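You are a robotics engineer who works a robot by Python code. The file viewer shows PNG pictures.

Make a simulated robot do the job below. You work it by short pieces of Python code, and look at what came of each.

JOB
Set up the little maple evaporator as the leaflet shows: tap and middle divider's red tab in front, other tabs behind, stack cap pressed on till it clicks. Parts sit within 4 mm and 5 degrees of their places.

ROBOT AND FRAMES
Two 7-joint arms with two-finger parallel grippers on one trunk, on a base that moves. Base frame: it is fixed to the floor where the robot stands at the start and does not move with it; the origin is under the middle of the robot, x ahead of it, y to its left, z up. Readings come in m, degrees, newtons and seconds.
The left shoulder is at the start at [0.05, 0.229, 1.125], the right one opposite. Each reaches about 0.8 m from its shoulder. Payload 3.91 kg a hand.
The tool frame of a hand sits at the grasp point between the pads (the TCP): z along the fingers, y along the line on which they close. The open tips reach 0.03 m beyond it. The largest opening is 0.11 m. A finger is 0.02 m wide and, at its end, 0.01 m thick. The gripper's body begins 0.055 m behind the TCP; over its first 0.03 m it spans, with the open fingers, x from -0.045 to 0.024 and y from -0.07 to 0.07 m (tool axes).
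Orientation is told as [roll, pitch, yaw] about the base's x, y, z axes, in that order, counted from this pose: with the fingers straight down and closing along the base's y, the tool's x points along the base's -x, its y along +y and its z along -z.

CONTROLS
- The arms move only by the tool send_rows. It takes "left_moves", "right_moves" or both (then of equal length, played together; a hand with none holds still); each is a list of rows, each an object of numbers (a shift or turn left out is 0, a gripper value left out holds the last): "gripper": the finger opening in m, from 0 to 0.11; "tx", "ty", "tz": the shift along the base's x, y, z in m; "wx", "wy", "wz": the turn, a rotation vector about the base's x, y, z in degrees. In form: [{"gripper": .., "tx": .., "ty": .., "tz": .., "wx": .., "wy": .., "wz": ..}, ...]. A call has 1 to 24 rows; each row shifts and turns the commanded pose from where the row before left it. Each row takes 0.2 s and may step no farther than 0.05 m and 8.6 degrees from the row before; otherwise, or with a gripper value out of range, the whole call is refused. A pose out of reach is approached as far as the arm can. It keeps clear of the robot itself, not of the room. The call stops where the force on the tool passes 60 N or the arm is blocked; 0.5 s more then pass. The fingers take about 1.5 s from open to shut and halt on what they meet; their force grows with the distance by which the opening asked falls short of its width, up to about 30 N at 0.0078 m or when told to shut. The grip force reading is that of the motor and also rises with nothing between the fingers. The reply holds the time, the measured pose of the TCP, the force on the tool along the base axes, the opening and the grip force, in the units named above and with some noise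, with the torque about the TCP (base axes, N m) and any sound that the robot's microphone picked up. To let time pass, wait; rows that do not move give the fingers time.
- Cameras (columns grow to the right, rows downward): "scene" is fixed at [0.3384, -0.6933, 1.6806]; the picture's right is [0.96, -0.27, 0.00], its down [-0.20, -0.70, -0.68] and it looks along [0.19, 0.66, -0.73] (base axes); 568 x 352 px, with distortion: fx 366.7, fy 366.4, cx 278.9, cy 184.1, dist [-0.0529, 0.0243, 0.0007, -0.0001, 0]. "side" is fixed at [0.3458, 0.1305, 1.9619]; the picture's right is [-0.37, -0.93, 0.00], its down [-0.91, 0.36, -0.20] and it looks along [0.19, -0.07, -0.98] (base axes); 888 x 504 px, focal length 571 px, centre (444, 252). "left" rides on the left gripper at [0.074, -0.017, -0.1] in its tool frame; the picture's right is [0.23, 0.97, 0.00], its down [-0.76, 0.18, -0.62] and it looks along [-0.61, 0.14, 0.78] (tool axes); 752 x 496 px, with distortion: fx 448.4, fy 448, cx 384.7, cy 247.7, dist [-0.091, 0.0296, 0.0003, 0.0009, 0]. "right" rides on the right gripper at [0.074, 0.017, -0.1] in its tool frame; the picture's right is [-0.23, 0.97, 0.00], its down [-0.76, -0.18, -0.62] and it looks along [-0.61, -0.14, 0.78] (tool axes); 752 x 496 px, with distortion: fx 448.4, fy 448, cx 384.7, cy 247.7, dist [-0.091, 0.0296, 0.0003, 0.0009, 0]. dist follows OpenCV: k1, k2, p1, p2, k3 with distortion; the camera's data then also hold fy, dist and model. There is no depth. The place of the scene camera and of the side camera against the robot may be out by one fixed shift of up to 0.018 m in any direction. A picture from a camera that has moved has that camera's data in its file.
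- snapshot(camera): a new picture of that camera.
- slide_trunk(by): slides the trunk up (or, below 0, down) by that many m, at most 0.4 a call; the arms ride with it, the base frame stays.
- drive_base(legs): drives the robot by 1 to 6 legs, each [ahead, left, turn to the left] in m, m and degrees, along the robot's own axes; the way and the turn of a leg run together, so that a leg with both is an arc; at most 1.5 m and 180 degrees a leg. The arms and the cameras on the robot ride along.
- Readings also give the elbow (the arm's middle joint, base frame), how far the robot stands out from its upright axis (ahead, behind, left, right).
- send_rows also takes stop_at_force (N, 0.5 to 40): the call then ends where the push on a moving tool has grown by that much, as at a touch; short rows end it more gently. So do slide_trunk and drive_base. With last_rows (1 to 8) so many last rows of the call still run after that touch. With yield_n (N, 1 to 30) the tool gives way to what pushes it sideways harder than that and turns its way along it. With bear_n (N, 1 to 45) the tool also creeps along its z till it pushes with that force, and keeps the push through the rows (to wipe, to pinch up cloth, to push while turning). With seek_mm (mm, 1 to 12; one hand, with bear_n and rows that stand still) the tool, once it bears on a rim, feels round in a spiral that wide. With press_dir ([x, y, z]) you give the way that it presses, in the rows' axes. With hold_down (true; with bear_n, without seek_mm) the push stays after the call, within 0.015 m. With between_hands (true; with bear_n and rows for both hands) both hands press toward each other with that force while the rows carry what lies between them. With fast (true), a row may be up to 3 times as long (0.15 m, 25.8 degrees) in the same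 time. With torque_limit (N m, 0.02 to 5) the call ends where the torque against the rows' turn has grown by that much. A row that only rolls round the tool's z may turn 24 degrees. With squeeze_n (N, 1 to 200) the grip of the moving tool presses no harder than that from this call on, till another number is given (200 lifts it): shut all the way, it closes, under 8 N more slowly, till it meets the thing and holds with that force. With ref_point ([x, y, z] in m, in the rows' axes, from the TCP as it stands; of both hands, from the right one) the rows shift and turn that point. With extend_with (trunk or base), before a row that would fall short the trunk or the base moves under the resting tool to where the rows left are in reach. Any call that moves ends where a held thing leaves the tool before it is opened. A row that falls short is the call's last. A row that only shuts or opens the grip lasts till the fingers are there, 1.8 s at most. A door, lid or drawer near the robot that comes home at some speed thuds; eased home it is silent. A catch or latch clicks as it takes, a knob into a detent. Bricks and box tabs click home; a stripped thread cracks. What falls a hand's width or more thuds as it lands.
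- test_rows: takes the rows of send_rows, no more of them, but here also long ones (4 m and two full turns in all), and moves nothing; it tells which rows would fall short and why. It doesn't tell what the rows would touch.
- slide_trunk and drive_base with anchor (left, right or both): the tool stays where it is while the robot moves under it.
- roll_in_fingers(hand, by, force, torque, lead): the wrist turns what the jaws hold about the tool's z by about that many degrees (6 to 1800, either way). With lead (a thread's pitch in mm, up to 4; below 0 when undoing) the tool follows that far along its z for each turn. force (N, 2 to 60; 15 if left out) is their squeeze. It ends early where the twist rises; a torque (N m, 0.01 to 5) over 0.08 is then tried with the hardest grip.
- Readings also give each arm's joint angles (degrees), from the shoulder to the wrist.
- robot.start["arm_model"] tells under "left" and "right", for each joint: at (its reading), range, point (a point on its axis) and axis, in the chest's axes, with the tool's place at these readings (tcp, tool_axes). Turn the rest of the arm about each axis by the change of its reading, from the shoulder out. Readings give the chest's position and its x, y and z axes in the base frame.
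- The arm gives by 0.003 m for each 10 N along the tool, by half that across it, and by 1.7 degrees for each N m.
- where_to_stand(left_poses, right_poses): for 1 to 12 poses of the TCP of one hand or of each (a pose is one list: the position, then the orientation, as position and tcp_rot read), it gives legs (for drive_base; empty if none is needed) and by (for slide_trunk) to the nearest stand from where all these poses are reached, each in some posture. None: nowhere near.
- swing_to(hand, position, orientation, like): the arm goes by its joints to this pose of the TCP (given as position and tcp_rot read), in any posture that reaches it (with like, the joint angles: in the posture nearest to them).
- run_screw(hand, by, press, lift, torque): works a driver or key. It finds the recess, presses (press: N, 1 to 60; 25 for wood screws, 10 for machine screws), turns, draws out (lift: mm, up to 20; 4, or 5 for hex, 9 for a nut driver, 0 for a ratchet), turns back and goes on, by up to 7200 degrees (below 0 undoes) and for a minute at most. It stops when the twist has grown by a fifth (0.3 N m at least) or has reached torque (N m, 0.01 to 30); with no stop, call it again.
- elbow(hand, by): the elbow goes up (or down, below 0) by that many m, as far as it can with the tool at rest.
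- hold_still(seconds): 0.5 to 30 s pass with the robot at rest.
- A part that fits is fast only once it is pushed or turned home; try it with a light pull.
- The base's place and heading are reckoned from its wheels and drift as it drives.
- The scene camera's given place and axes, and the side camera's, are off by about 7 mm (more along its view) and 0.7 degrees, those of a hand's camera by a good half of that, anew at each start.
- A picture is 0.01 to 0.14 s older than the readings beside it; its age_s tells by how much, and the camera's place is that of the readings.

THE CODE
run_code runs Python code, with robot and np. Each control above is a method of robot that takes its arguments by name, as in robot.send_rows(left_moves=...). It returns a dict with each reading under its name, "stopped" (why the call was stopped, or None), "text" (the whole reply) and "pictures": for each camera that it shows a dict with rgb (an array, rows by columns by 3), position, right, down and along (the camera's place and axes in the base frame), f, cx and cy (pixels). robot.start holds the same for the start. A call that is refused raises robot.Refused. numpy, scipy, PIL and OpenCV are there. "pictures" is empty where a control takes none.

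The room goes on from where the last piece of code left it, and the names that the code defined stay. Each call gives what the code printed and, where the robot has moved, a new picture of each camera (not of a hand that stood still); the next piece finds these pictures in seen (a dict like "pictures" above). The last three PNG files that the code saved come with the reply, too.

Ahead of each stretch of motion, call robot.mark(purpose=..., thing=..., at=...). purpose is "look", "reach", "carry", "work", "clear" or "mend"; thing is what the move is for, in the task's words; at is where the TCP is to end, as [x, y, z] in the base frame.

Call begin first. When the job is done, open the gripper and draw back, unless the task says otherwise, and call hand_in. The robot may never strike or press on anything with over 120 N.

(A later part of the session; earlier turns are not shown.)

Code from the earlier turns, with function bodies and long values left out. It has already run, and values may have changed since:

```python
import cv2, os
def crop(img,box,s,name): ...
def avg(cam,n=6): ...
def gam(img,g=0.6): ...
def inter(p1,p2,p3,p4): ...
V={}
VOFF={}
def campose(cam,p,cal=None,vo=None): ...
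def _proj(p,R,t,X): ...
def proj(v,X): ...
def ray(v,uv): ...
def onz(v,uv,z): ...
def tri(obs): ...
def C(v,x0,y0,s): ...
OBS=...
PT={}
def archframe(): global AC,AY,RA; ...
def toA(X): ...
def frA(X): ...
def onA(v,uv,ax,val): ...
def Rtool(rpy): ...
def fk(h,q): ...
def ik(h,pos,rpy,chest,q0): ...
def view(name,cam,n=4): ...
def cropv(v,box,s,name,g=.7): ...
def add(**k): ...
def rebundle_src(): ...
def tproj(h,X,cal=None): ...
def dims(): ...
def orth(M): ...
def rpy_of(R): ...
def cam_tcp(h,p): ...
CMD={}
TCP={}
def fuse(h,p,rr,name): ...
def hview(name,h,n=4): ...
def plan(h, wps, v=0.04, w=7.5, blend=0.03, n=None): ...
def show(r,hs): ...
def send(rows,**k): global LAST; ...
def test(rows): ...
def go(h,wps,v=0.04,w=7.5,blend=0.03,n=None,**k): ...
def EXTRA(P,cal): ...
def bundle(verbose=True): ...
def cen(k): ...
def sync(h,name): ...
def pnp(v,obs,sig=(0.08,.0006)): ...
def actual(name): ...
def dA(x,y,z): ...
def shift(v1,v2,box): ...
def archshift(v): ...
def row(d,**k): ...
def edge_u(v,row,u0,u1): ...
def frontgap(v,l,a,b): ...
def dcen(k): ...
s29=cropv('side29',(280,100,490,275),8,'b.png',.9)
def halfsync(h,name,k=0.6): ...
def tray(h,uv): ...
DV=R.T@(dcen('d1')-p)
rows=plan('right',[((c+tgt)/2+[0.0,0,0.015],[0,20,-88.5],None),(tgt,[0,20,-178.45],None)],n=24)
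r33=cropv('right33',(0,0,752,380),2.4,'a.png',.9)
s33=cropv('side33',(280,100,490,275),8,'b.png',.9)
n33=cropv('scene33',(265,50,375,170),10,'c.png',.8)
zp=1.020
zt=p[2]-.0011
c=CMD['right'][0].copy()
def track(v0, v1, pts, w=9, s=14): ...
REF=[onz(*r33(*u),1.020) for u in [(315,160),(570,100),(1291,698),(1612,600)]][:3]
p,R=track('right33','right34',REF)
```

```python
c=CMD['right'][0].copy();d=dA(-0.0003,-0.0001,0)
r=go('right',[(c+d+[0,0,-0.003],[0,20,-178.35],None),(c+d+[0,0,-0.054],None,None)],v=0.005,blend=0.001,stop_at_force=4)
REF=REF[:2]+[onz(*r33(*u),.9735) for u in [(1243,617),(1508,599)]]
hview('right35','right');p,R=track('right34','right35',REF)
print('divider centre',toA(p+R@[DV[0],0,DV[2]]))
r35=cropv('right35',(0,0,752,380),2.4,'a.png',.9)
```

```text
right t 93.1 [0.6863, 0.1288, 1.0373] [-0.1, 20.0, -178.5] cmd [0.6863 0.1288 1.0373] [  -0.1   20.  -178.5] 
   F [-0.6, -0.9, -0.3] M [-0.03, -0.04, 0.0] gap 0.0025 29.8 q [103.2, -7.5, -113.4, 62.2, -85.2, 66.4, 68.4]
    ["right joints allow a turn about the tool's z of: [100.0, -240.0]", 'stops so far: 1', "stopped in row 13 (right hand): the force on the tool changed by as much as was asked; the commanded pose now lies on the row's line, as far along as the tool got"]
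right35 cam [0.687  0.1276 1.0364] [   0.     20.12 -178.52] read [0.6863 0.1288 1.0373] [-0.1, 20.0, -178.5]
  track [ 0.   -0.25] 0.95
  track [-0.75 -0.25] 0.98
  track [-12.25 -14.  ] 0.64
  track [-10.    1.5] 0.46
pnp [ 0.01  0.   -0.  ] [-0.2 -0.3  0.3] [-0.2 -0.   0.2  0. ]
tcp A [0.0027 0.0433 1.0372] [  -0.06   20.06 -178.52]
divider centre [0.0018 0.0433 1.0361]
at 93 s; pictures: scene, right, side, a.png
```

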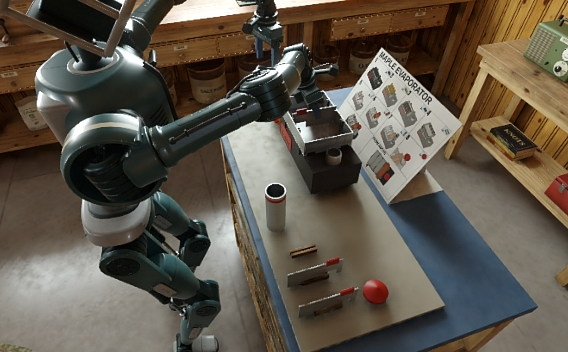

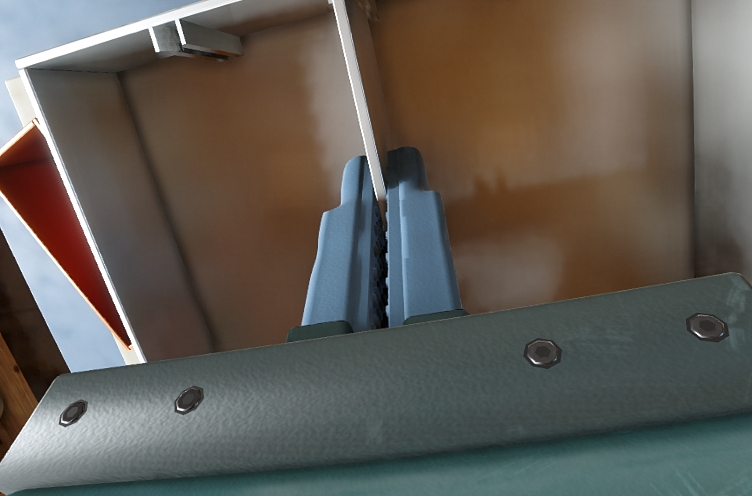

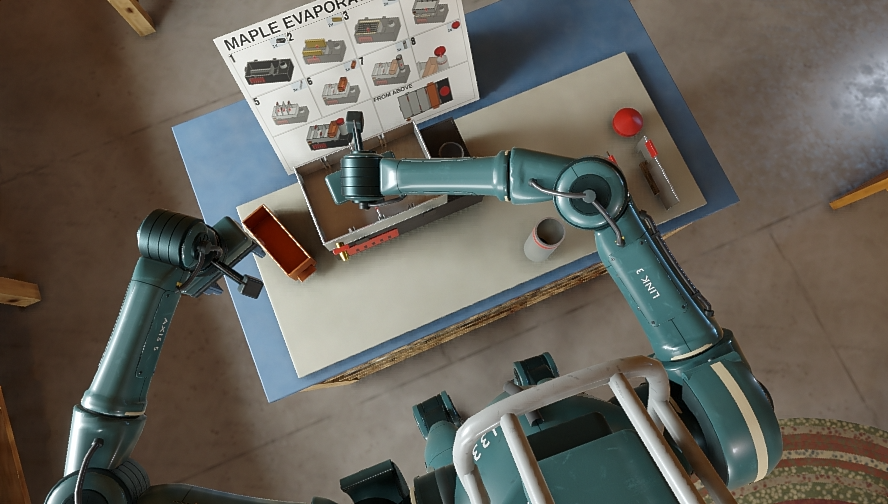

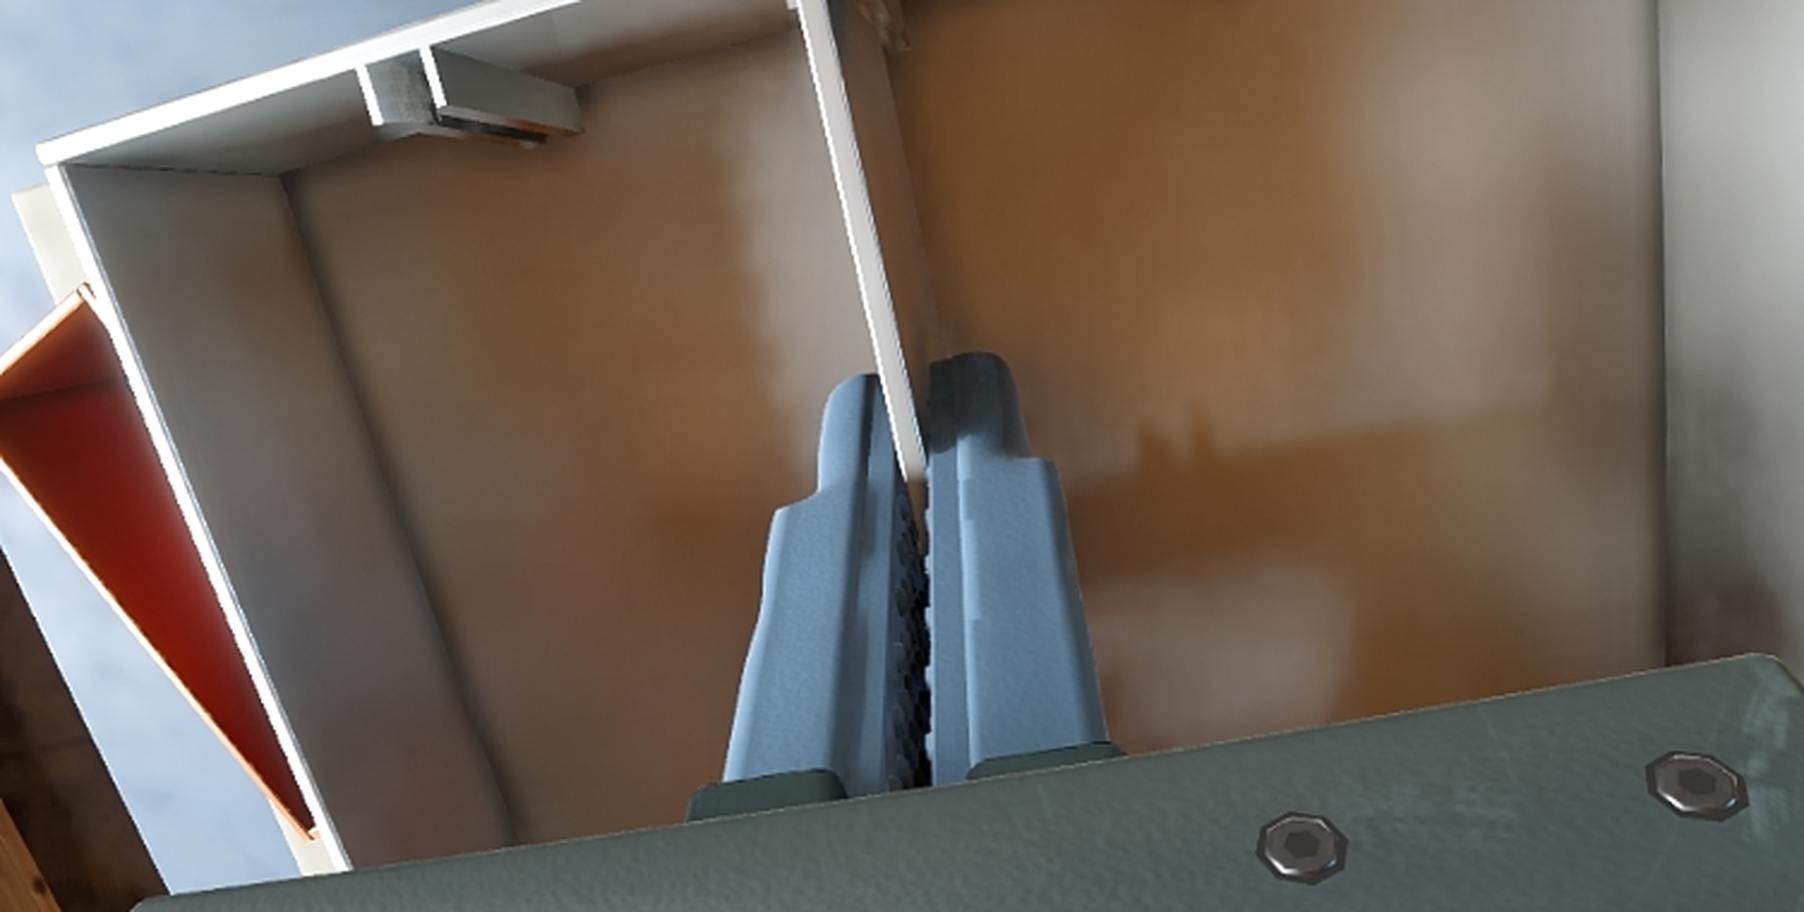

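```python
robot.mark(purpose='clear',thing='middle divider',at=[0.68,0.128,1.10])
r=send({'right':[{'tz':-0.0007},{'gripper':0.018}]})
g=dcen('d2');c=CMD['right'][0].copy()
robot.mark(purpose='reach',thing='left divider',at=[g[0],g[1],0.933])
wps=[(c+[-0.004,0,0.07],None,None),([0.575,-0.16,1.09],None,0.021),([g[0],g[1],1.02],[0,20,-178.4],0.021),([g[0],g[1],0.985],None,None)]
rows=plan('right',wps,blend=0.028);print(len(rows),test({'right':rows})['text'])
r=send({'right':rows})
hview('right36','right');view('side36','side');view('scene36','scene')
r36=cropv('right36',(0,0,752,380),2.4,'a.png',.9)
s36=cropv('side36',(280,100,490,275),7,'b.png',.9)
n36=cropv('scene36',(265,70,375,190),10,'c.png',.8)
```

```text
right t 93.8 [0.6855, 0.1275, 1.0359] [-0.1, 20.0, -178.5] cmd [0.6863 0.1288 1.0366] [  -0.1   20.  -178.5] 
   F [0.6, -0.5, 0.6] M [0.0, 0.04, 0.0] gap 0.0185 0.1 q [103.1, -7.5, -113.4, 62.2, -85.2, 66.3, 68.5]
    ["right joints allow a turn about the tool's z of: [100.0, -240.0]", 'stops so far: 1']
17 every row is in reach
right t 97.7 [0.5364, -0.3202, 0.9878] [-0.1, 19.9, -178.3] cmd [ 0.5369 -0.3186  0.985 ] [   0.    20.  -178.4] 
   F [0.6, -0.1, 0.1] M [-0.01, 0.0, 0.0] gap 0.0213 0.0 q [111.7, 82.6, -124.7, 121.9, -108.1, 61.9, 41.8]
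    ["right joints allow a turn about the tool's z of: [130.0, -210.0]", 'stops so far: 1']
right36 cam [ 0.5373 -0.3221  0.9867] [  -0.09   19.95 -178.38] read [ 0.5364 -0.3202  0.9878] [-0.1, 19.9, -178.3]
at 98 s; pictures: scene, right, side, a.png, b.png, c.png
```

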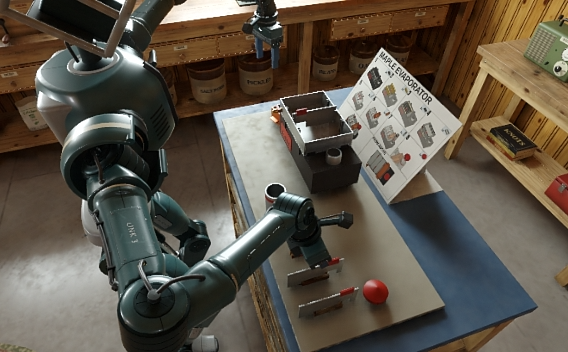

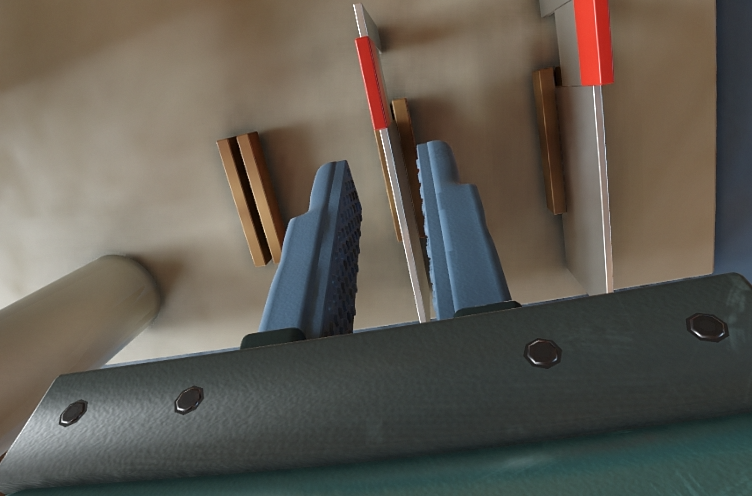

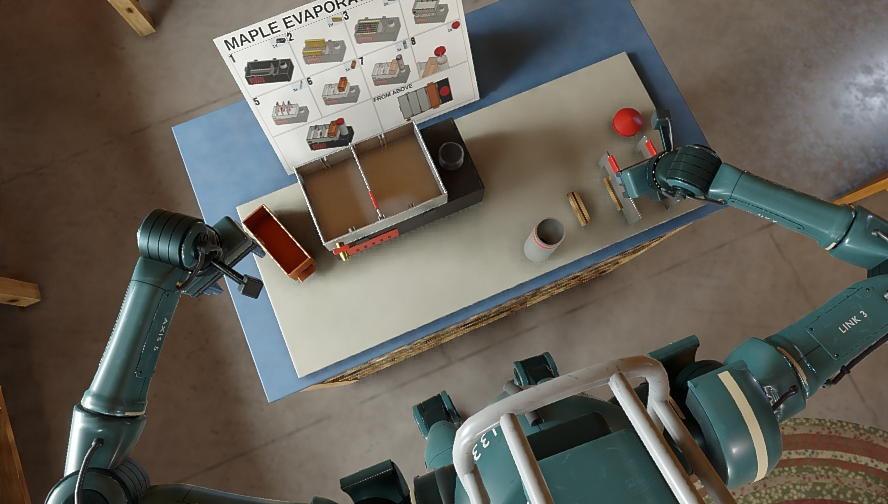

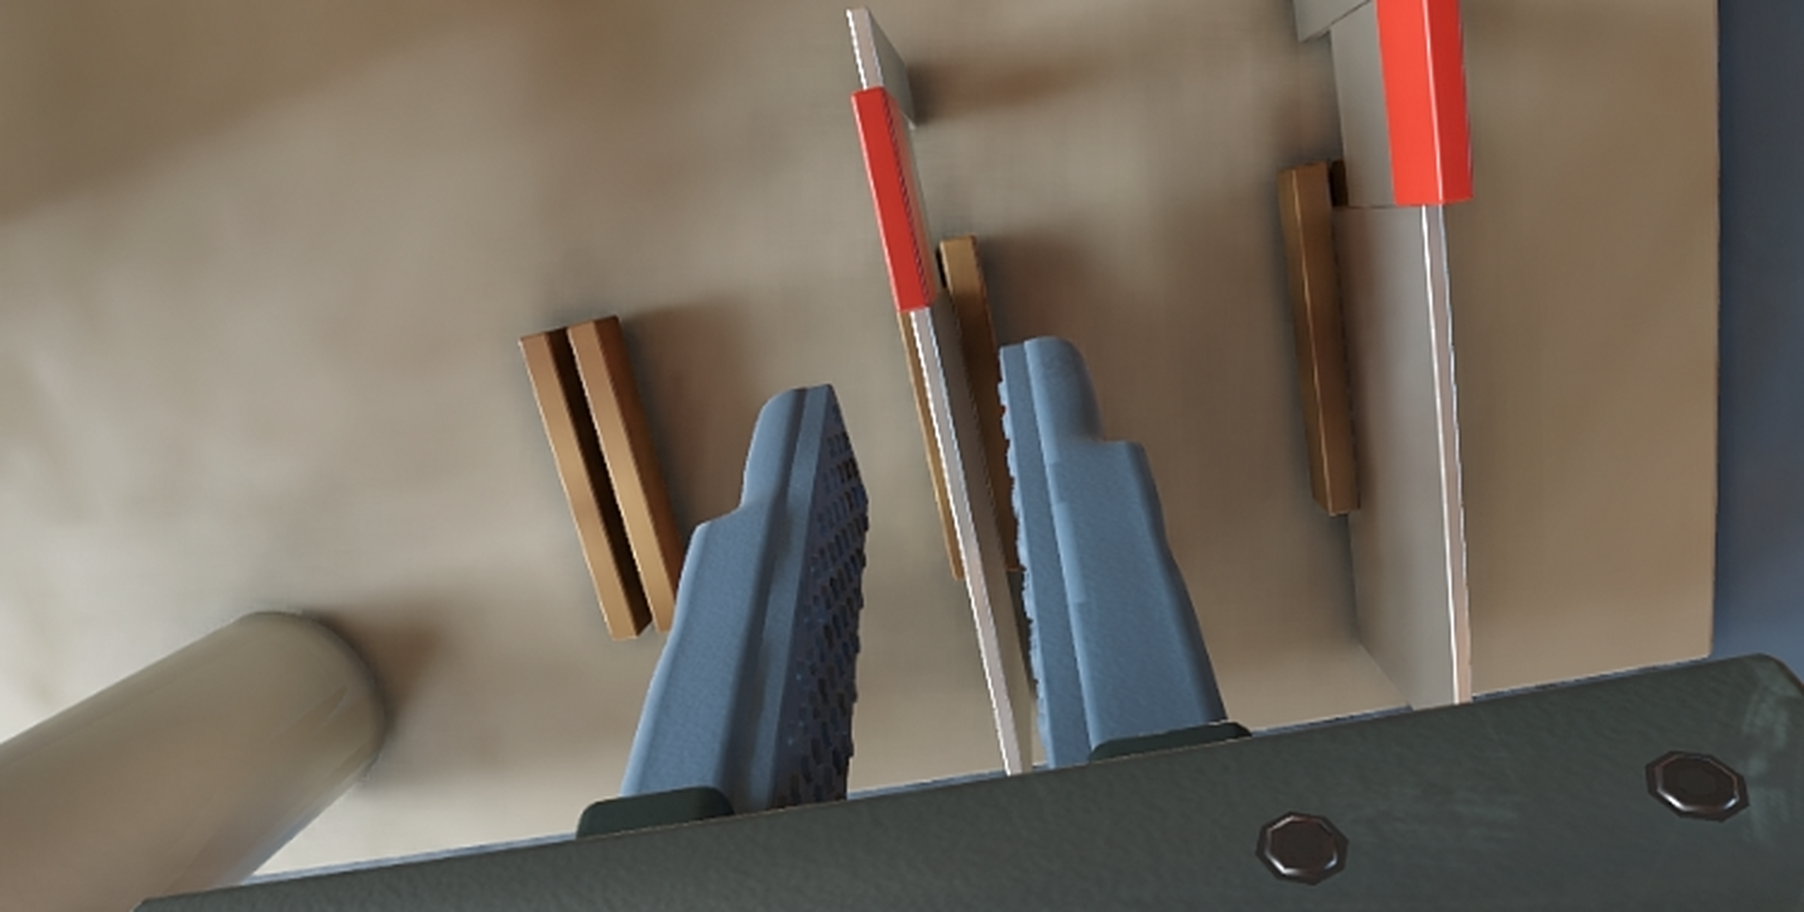

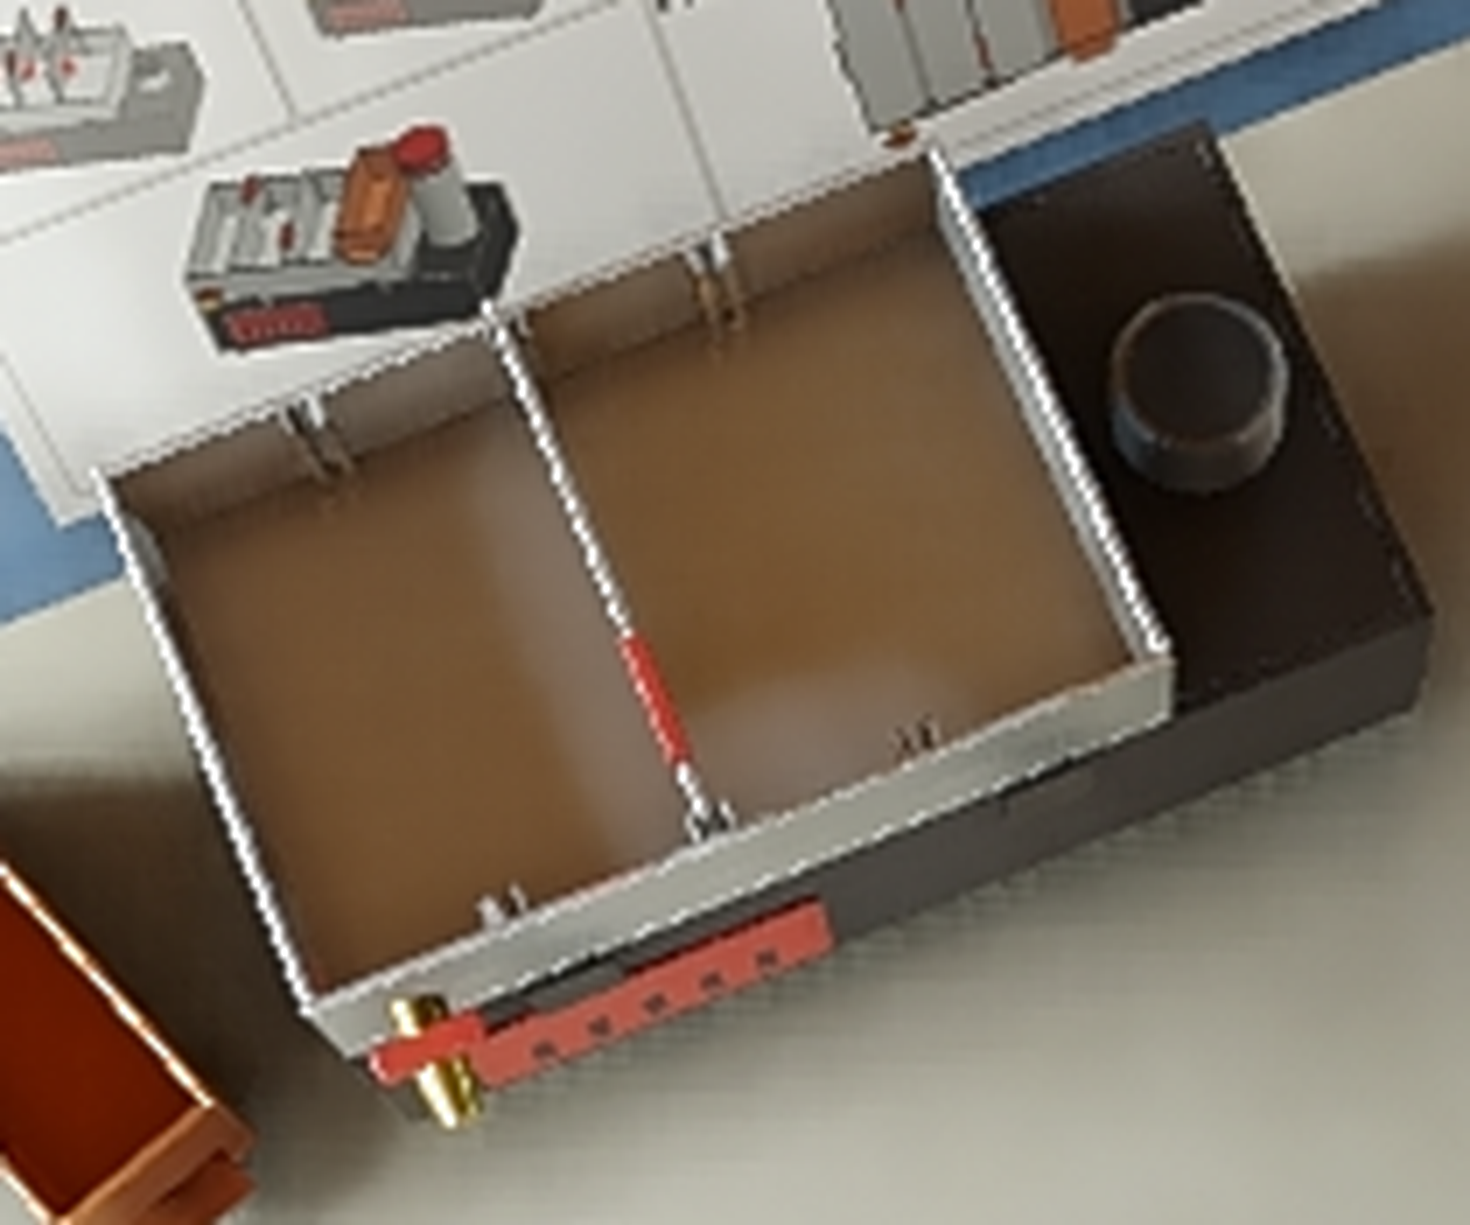

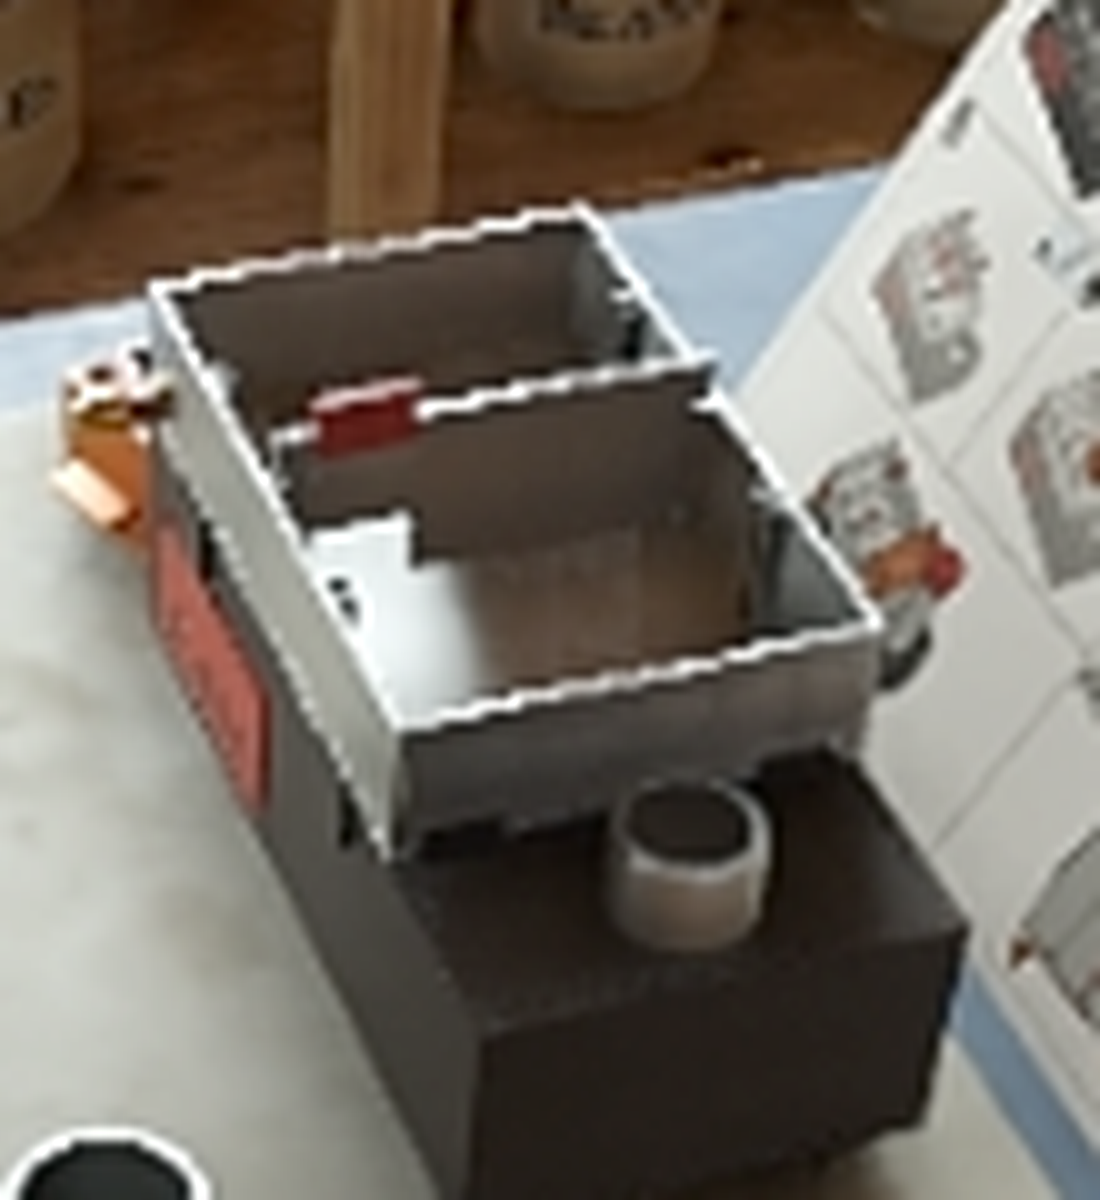

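```python
print('mid divider top B',toA(tri([s36(484,298),n36(714,362)])),'F',toA(tri([s36(701,811),n36(272,436)])))
p,R=TCP['right36'];b=onz(*r36(855,8),.931);f=onz(*r36(1015,773),.931);u=(b-f)/np.linalg.norm(b-f);cc=b-u*.0708
print(b,f,np.degrees(np.arctan2(u[1],u[0])),'centre rel tcp',cc-p)
c=CMD['right'][0].copy();d=(cc-p)*[1,1,0]
r=go('right',[(c+d+[0,0,-.02],None,None),(c+d+[0,0,0.933-p[2]],None,0.016)],v=0.018,blend=0.005)
hview('right37','right');r37=cropv('right37',(0,0,752,380),2.4,'a.png',.9)
RK=[onz(*r36(*u),.886) for u in [(520,338),(597,320),(612,640),(1292,168),(1330,513)]]+[onz(*r36(1440,203),.94)]
p,R=track('right36','right37',RK);print('centre rel tcp',cc-p)
```

```text
mid divider top B [0.0744 0.0447 1.0319] F [-0.069   0.044   1.0362]
[ 0.6065 -0.318   0.931 ] [ 0.4782 -0.322   0.931 ] 1.8060775090076855 centre rel tcp [-0.0011  0.0009 -0.0562]
right t 99.5 [0.5353, -0.318, 0.9317] [0.0, 19.8, -178.3] cmd [ 0.5358 -0.3177  0.9308] [   0.    20.  -178.4] 
   F [-0.7, -0.5, 0.2] M [-0.02, 0.0, 0.02] gap 0.0157 0.0 q [103.4, 79.2, -127.5, 119.1, -115.7, 53.0, 47.1]
    ["right joints allow a turn about the tool's z of: [120.0, -220.0]", 'stops so far: 1']
right37 cam [ 0.5356 -0.3191  0.931 ] [  -0.02   19.85 -178.43] read [ 0.5353 -0.318   0.9317] [0.0, 19.8, -178.3]
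  track [-0.5   0.75] 0.91
  track [-0.5  1. ] 0.99
  track [-0.75 -0.25] 0.84
  track [-3.25  1.5 ] 0.82
  track [-3.5  0. ] 0.82
  track [-4.25 -9.  ] 0.87
pnp [-0.04 -0.33 -0.24] [-1.4 -0.6  0.6] [-0.5 -0.8 -0.7 -1.2 -0.1  0.   0.1 -3.3  1.9 -1.9 -0.4  4.6]
tcp A [-0.1611 -0.3995  0.9318] [   0.05   20.15 -178.59]
centre rel tcp [ 0.001  -0.001  -0.0008]
at 100 s; pictures: scene, right, side, a.png
```

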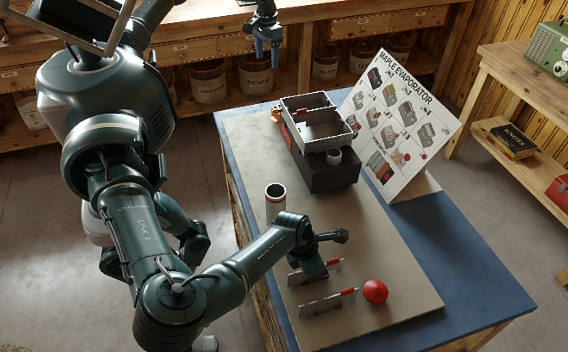

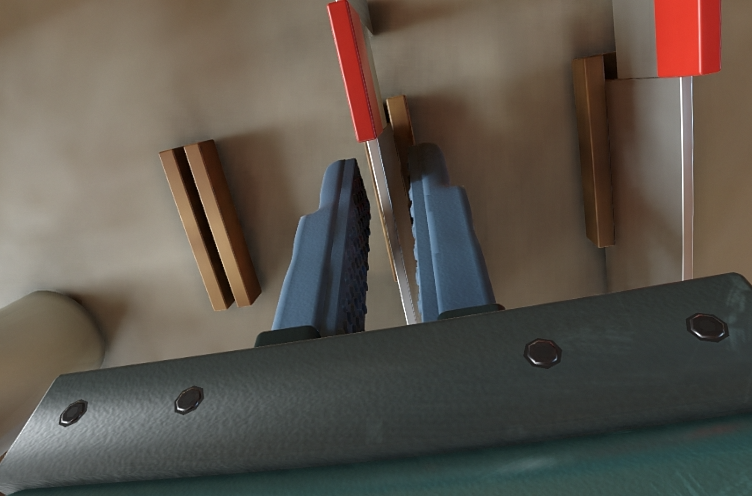

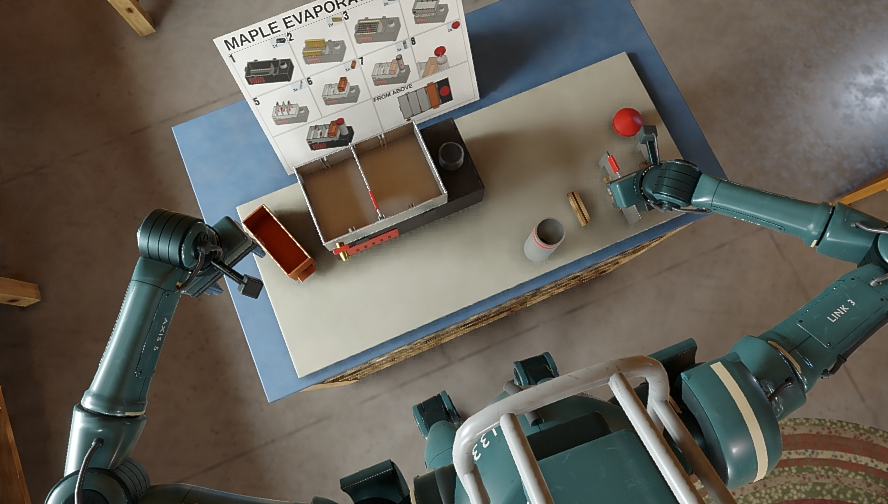

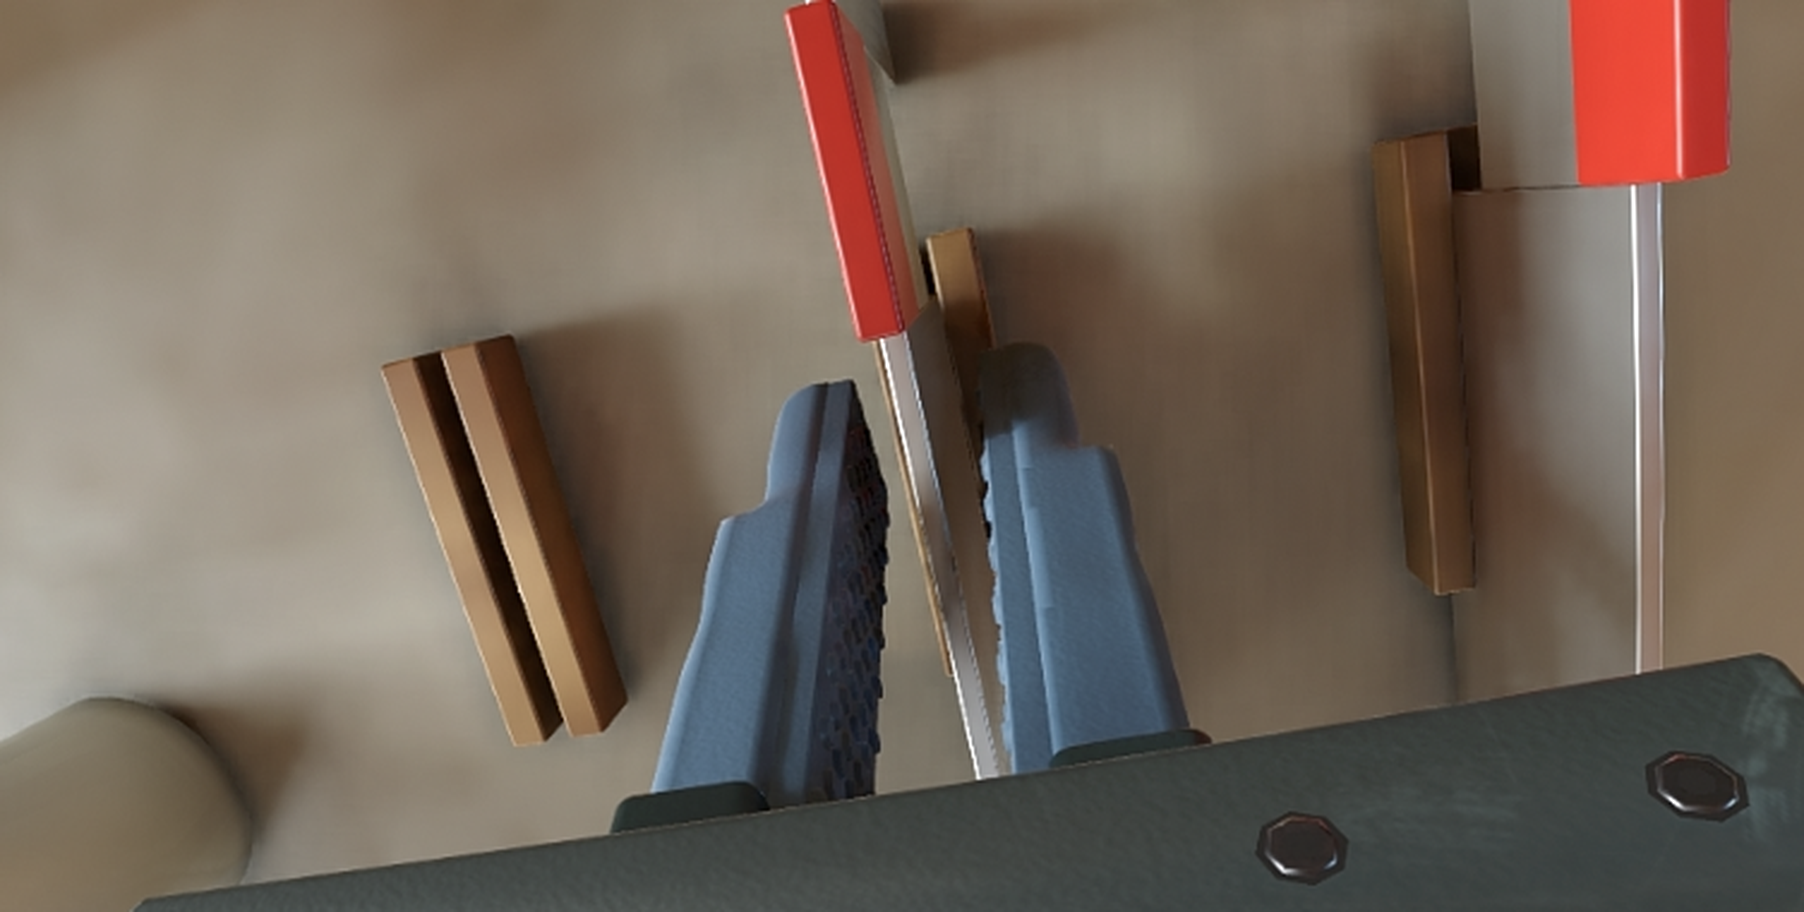

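```python
VOFF.pop('right37');p,R=TCP['right37']
for z in [.940,.941,.942]: print(z,onz(*r36(912,308),z)-cc,onz(*r36(868,89),z)-cc,onz(*r37(880,338),z)-p,onz(*r37(809,3),z)-p)
DV=R.T@(onz(*r37(880,338),.941)-p-(onz(*r36(912,308),.941)-cc));print(DV,R@DV)
r=send({'right':[{'gripper':0.0}]})
hview('right38','right')
tgt=frA([0.0011-(R@DV)[0]+0.001,0.0968+0.001,1.098])
robot.mark(purpose='carry',thing='left divider',at=[tgt[0],tgt[1],1.035])
c=CMD['right'][0].copy()
wps=[(c+[0,0,0.045],None,None),(c+[0.04,0.10,0.185],None,None),(tgt+[0,0,0.032],[0,20,-178.3],None),(tgt,None,None)]
rows=plan('right',wps,v=0.036,blend=0.018);t=test({'right':rows})['text'];print(len(rows),t)
if t.startswith('every') and r['right_finger_gap']>.0015:
    r=send({'right':rows})
    hview('right39','right');view('side39','side');view('scene39','scene')
    r39=cropv('right39',(0,0,752,380),2.4,'a.png',.9)
    n39=cropv('scene39',(265,50,375,170),10,'c.png',.8)
    REF=[onz(*r33(*u),1.020) for u in [(315,160),(570,100),(1291,698)]]
    p,R=track('right33','right39',REF);print('divider centre',toA(p+R@[DV[0],0,DV[2]]))
```

```text
0.94 [0.0267 0.0009 0.009 ] [0.0581 0.0015 0.009 ] [ 0.0265 -0.      0.0086] [0.058  0.0007 0.0086]
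0.941 [0.0267 0.0008 0.01  ] [0.0579 0.0014 0.01  ] [ 0.0265 -0.0002  0.0096] [0.0578 0.0005 0.0096]
0.942 [0.0268 0.0007 0.011 ] [0.0578 0.0013 0.011 ] [ 0.0266 -0.0003  0.0106] [0.0576 0.0004 0.0106]
[-0.0003  0.001   0.0003] [-0.0002 -0.001  -0.0004]
right t 100.3 [0.5354, -0.3182, 0.9318] [0.0, 19.8, -178.3] cmd [ 0.5358 -0.3177  0.9308] [   0.    20.  -178.4] 
   F [0.1, -1.1, 0.0] M [-0.06, 0.05, -0.03] gap 0.0023 29.9 q [103.4, 79.2, -127.5, 119.1, -115.6, 53.1, 47.0]
    ['left_mean force: [-0.11, 0.25, -0.02]', 'right_mean force: [0.08, -0.14, 0.36]', "right joints allow a turn about the tool's z of: [120.0, -220.0]", 'stops so far: 1']
right38 cam [ 0.5357 -0.3193  0.9311] [   0.02   19.82 -178.44] read [ 0.5354 -0.3182  0.9318] [0.0, 19.8, -178.3]
21 every row is in reach
right t 104.9 [0.681, 0.1796, 1.0977] [0.0, 19.8, -178.3] cmd [0.6846 0.1824 1.098 ] [   0.    20.  -178.3] 
   F [-0.1, 0.2, -0.6] M [0.01, 0.0, -0.03] gap 0.0023 29.8 q [103.2, -16.7, -102.3, 47.4, -87.3, 77.5, 62.8]
    ["right joints allow a turn about the tool's z of: [110.0, -230.0]", 'stops so far: 1']
right39 cam [0.6832 0.1804 1.0987] [  -0.02   19.89 -178.47] read [0.681  0.1796 1.0977] [0.0, 19.8, -178.3]
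  track [1.75 0.5 ] 0.96
  track [0.  1.5] 0.62
  track [1.75 0.5 ] 0.9
pnp [ 0.02 -0.01 -0.01] [ 0.3  0.6 -0.1] [-0.  -0.  -0.1  0. ]
tcp A [0.0001 0.0962 1.0981] [  -0.03   19.86 -178.4 ]
divider centre [-0.0001  0.0962  1.0978]
at 105 s; pictures: scene, right, side, a.png, c.png
```

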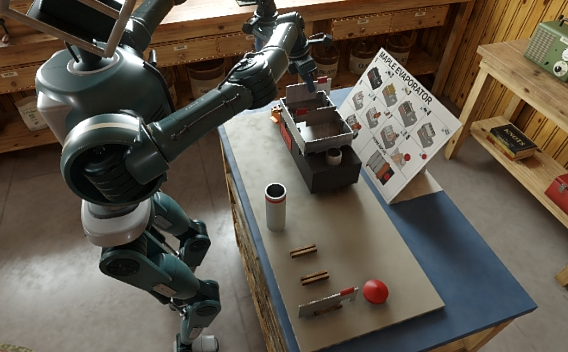

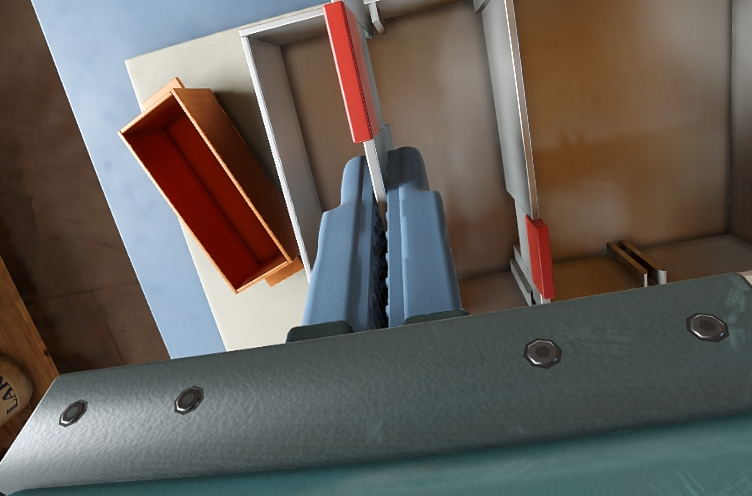

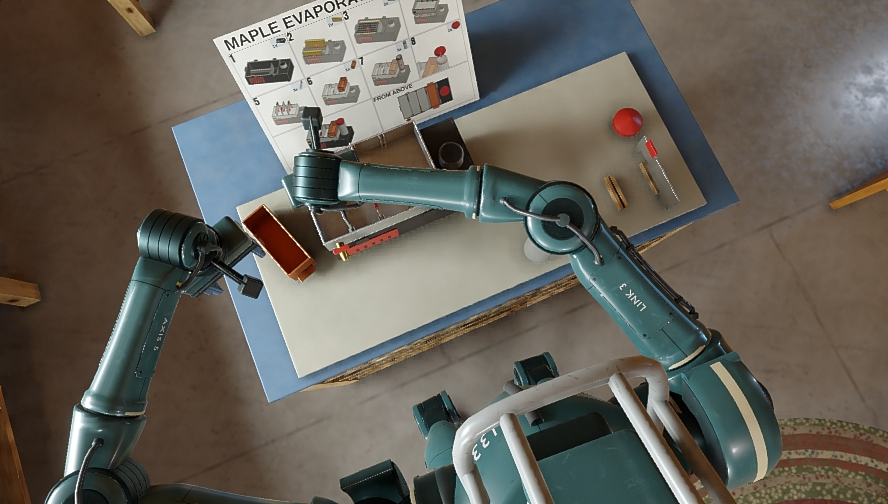

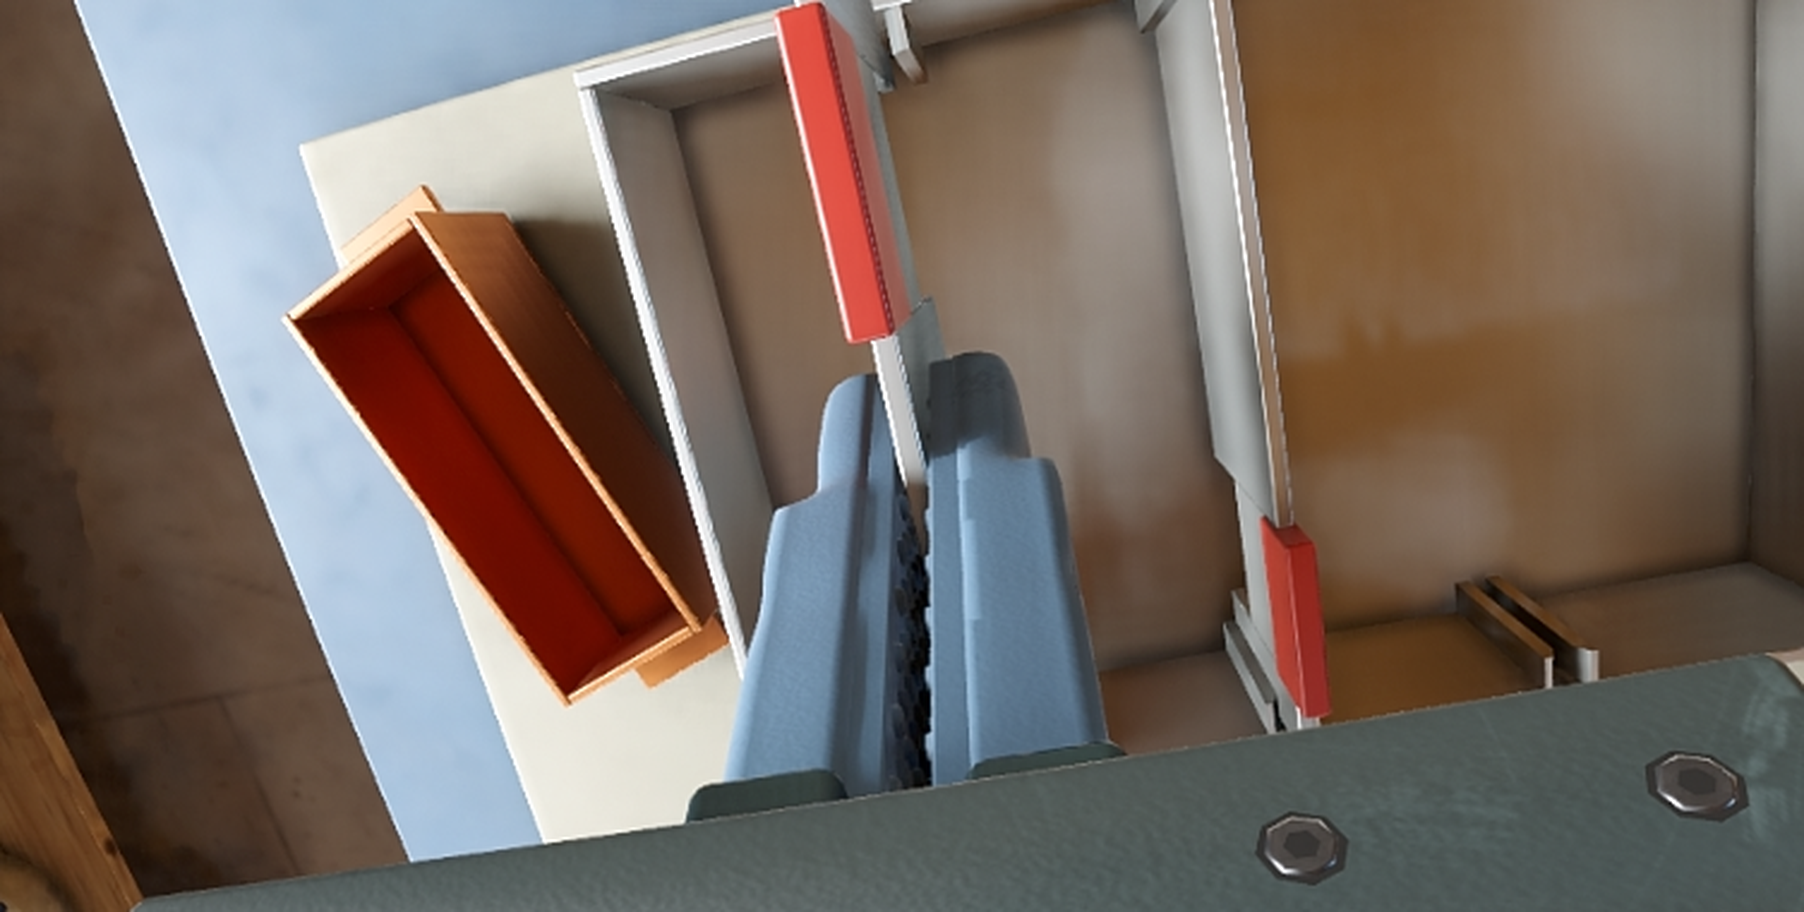

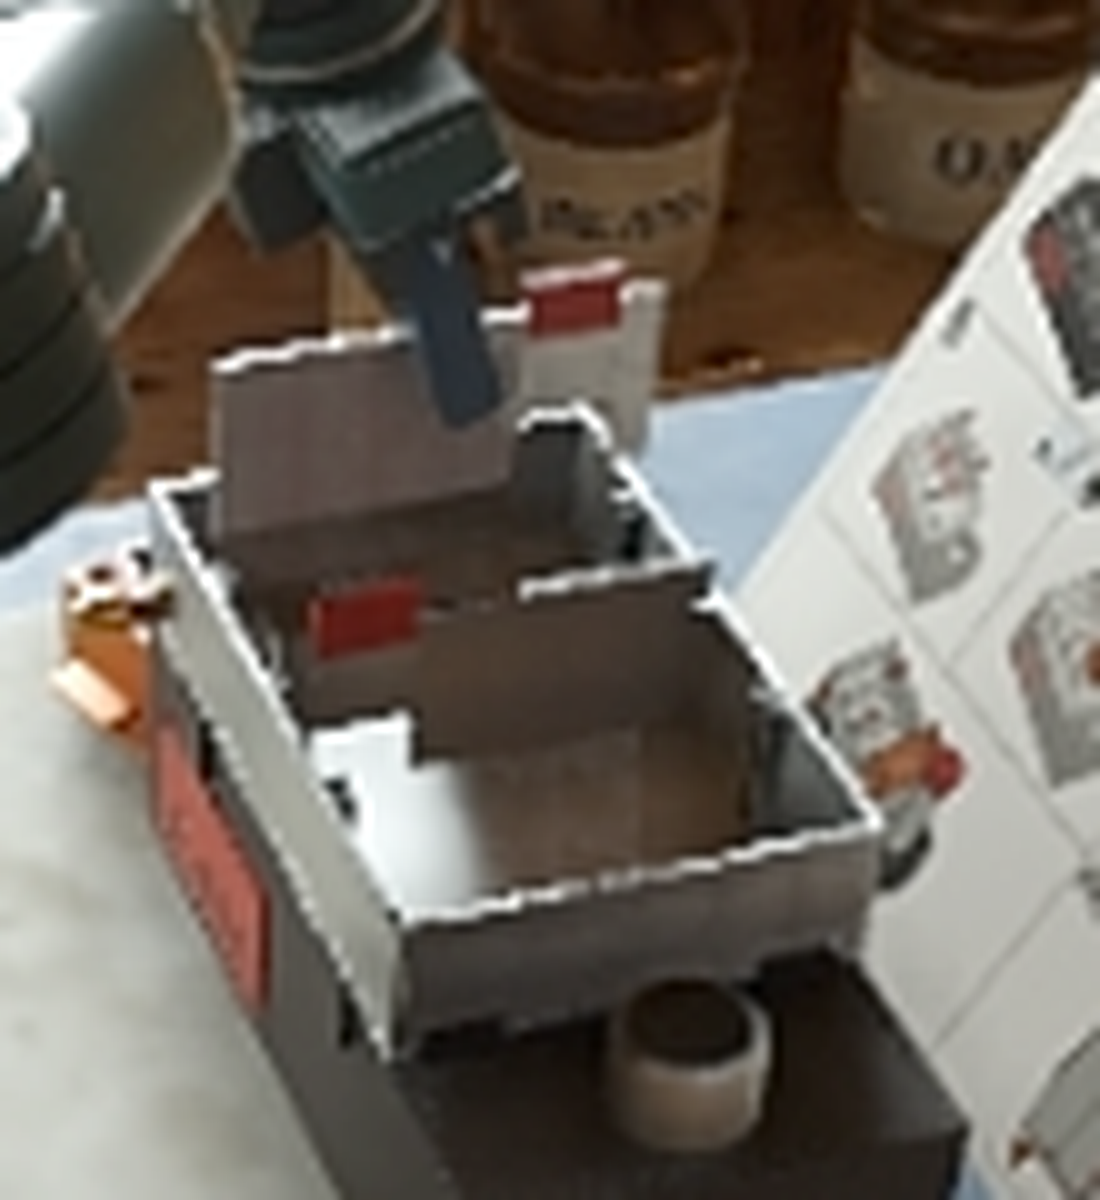

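```python
print('scene: top F',onA(*n39(214,364),1,.0962),'top B',onA(*n39(669,281),1,.0962))
c=CMD['right'][0].copy();d=dA(0.0012,0.0004,0)
r=go('right',[(c+d+[0,0,-0.008],[0,19.95,-178.25],None),(c+d+[0,0,-0.068],None,None)],v=0.005,blend=0.002,stop_at_force=4)
hview('right40','right');p,R=track('right39','right40',REF[:1]+[PT['hBR'],PT['hBL']])
print('divider centre',toA(p+R@[DV[0],0,DV[2]]))
```

```text
scene: top F [-0.071   0.0962  1.0976] top B [0.0734 0.0962 1.0992]
right t 106.7 [0.6858, 0.1815, 1.0814] [0.0, 19.8, -178.3] cmd [0.6858 0.1815 1.0814] [   0.    19.8 -178.3] 
   F [-0.3, 0.0, -0.5] M [0.04, -0.04, 0.01] gap 0.0023 30.2 q [101.4, -17.5, -103.2, 46.1, -88.1, 76.2, 62.5]
    ["right joints allow a turn about the tool's z of: [110.0, -230.0]", 'stops so far: 1', "stopped in row 6 (right hand): the force on the tool changed by as much as was asked; the commanded pose now lies on the row's line, as far along as the tool got"]
right40 cam [0.6855 0.181  1.0812] [  -0.02   19.76 -178.31] read [0.6858 0.1815 1.0814] [0.0, 19.8, -178.3]
  track [2.5  0.25] 0.99
  track [2.   0.25] 0.96
  track [1.75 0.5 ] 0.99
pnp [ 0.03 -0.02 -0.02] [0.2 0.8 0.3] [ 0.   0.1 -0.2  0.  -0.  -0.3]
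tcp A [0.0036 0.0974 1.0815] [  -0.04   19.8  -178.33]
divider centre [0.0034 0.0974 1.0812]
at 107 s; pictures: scene, right, side
```

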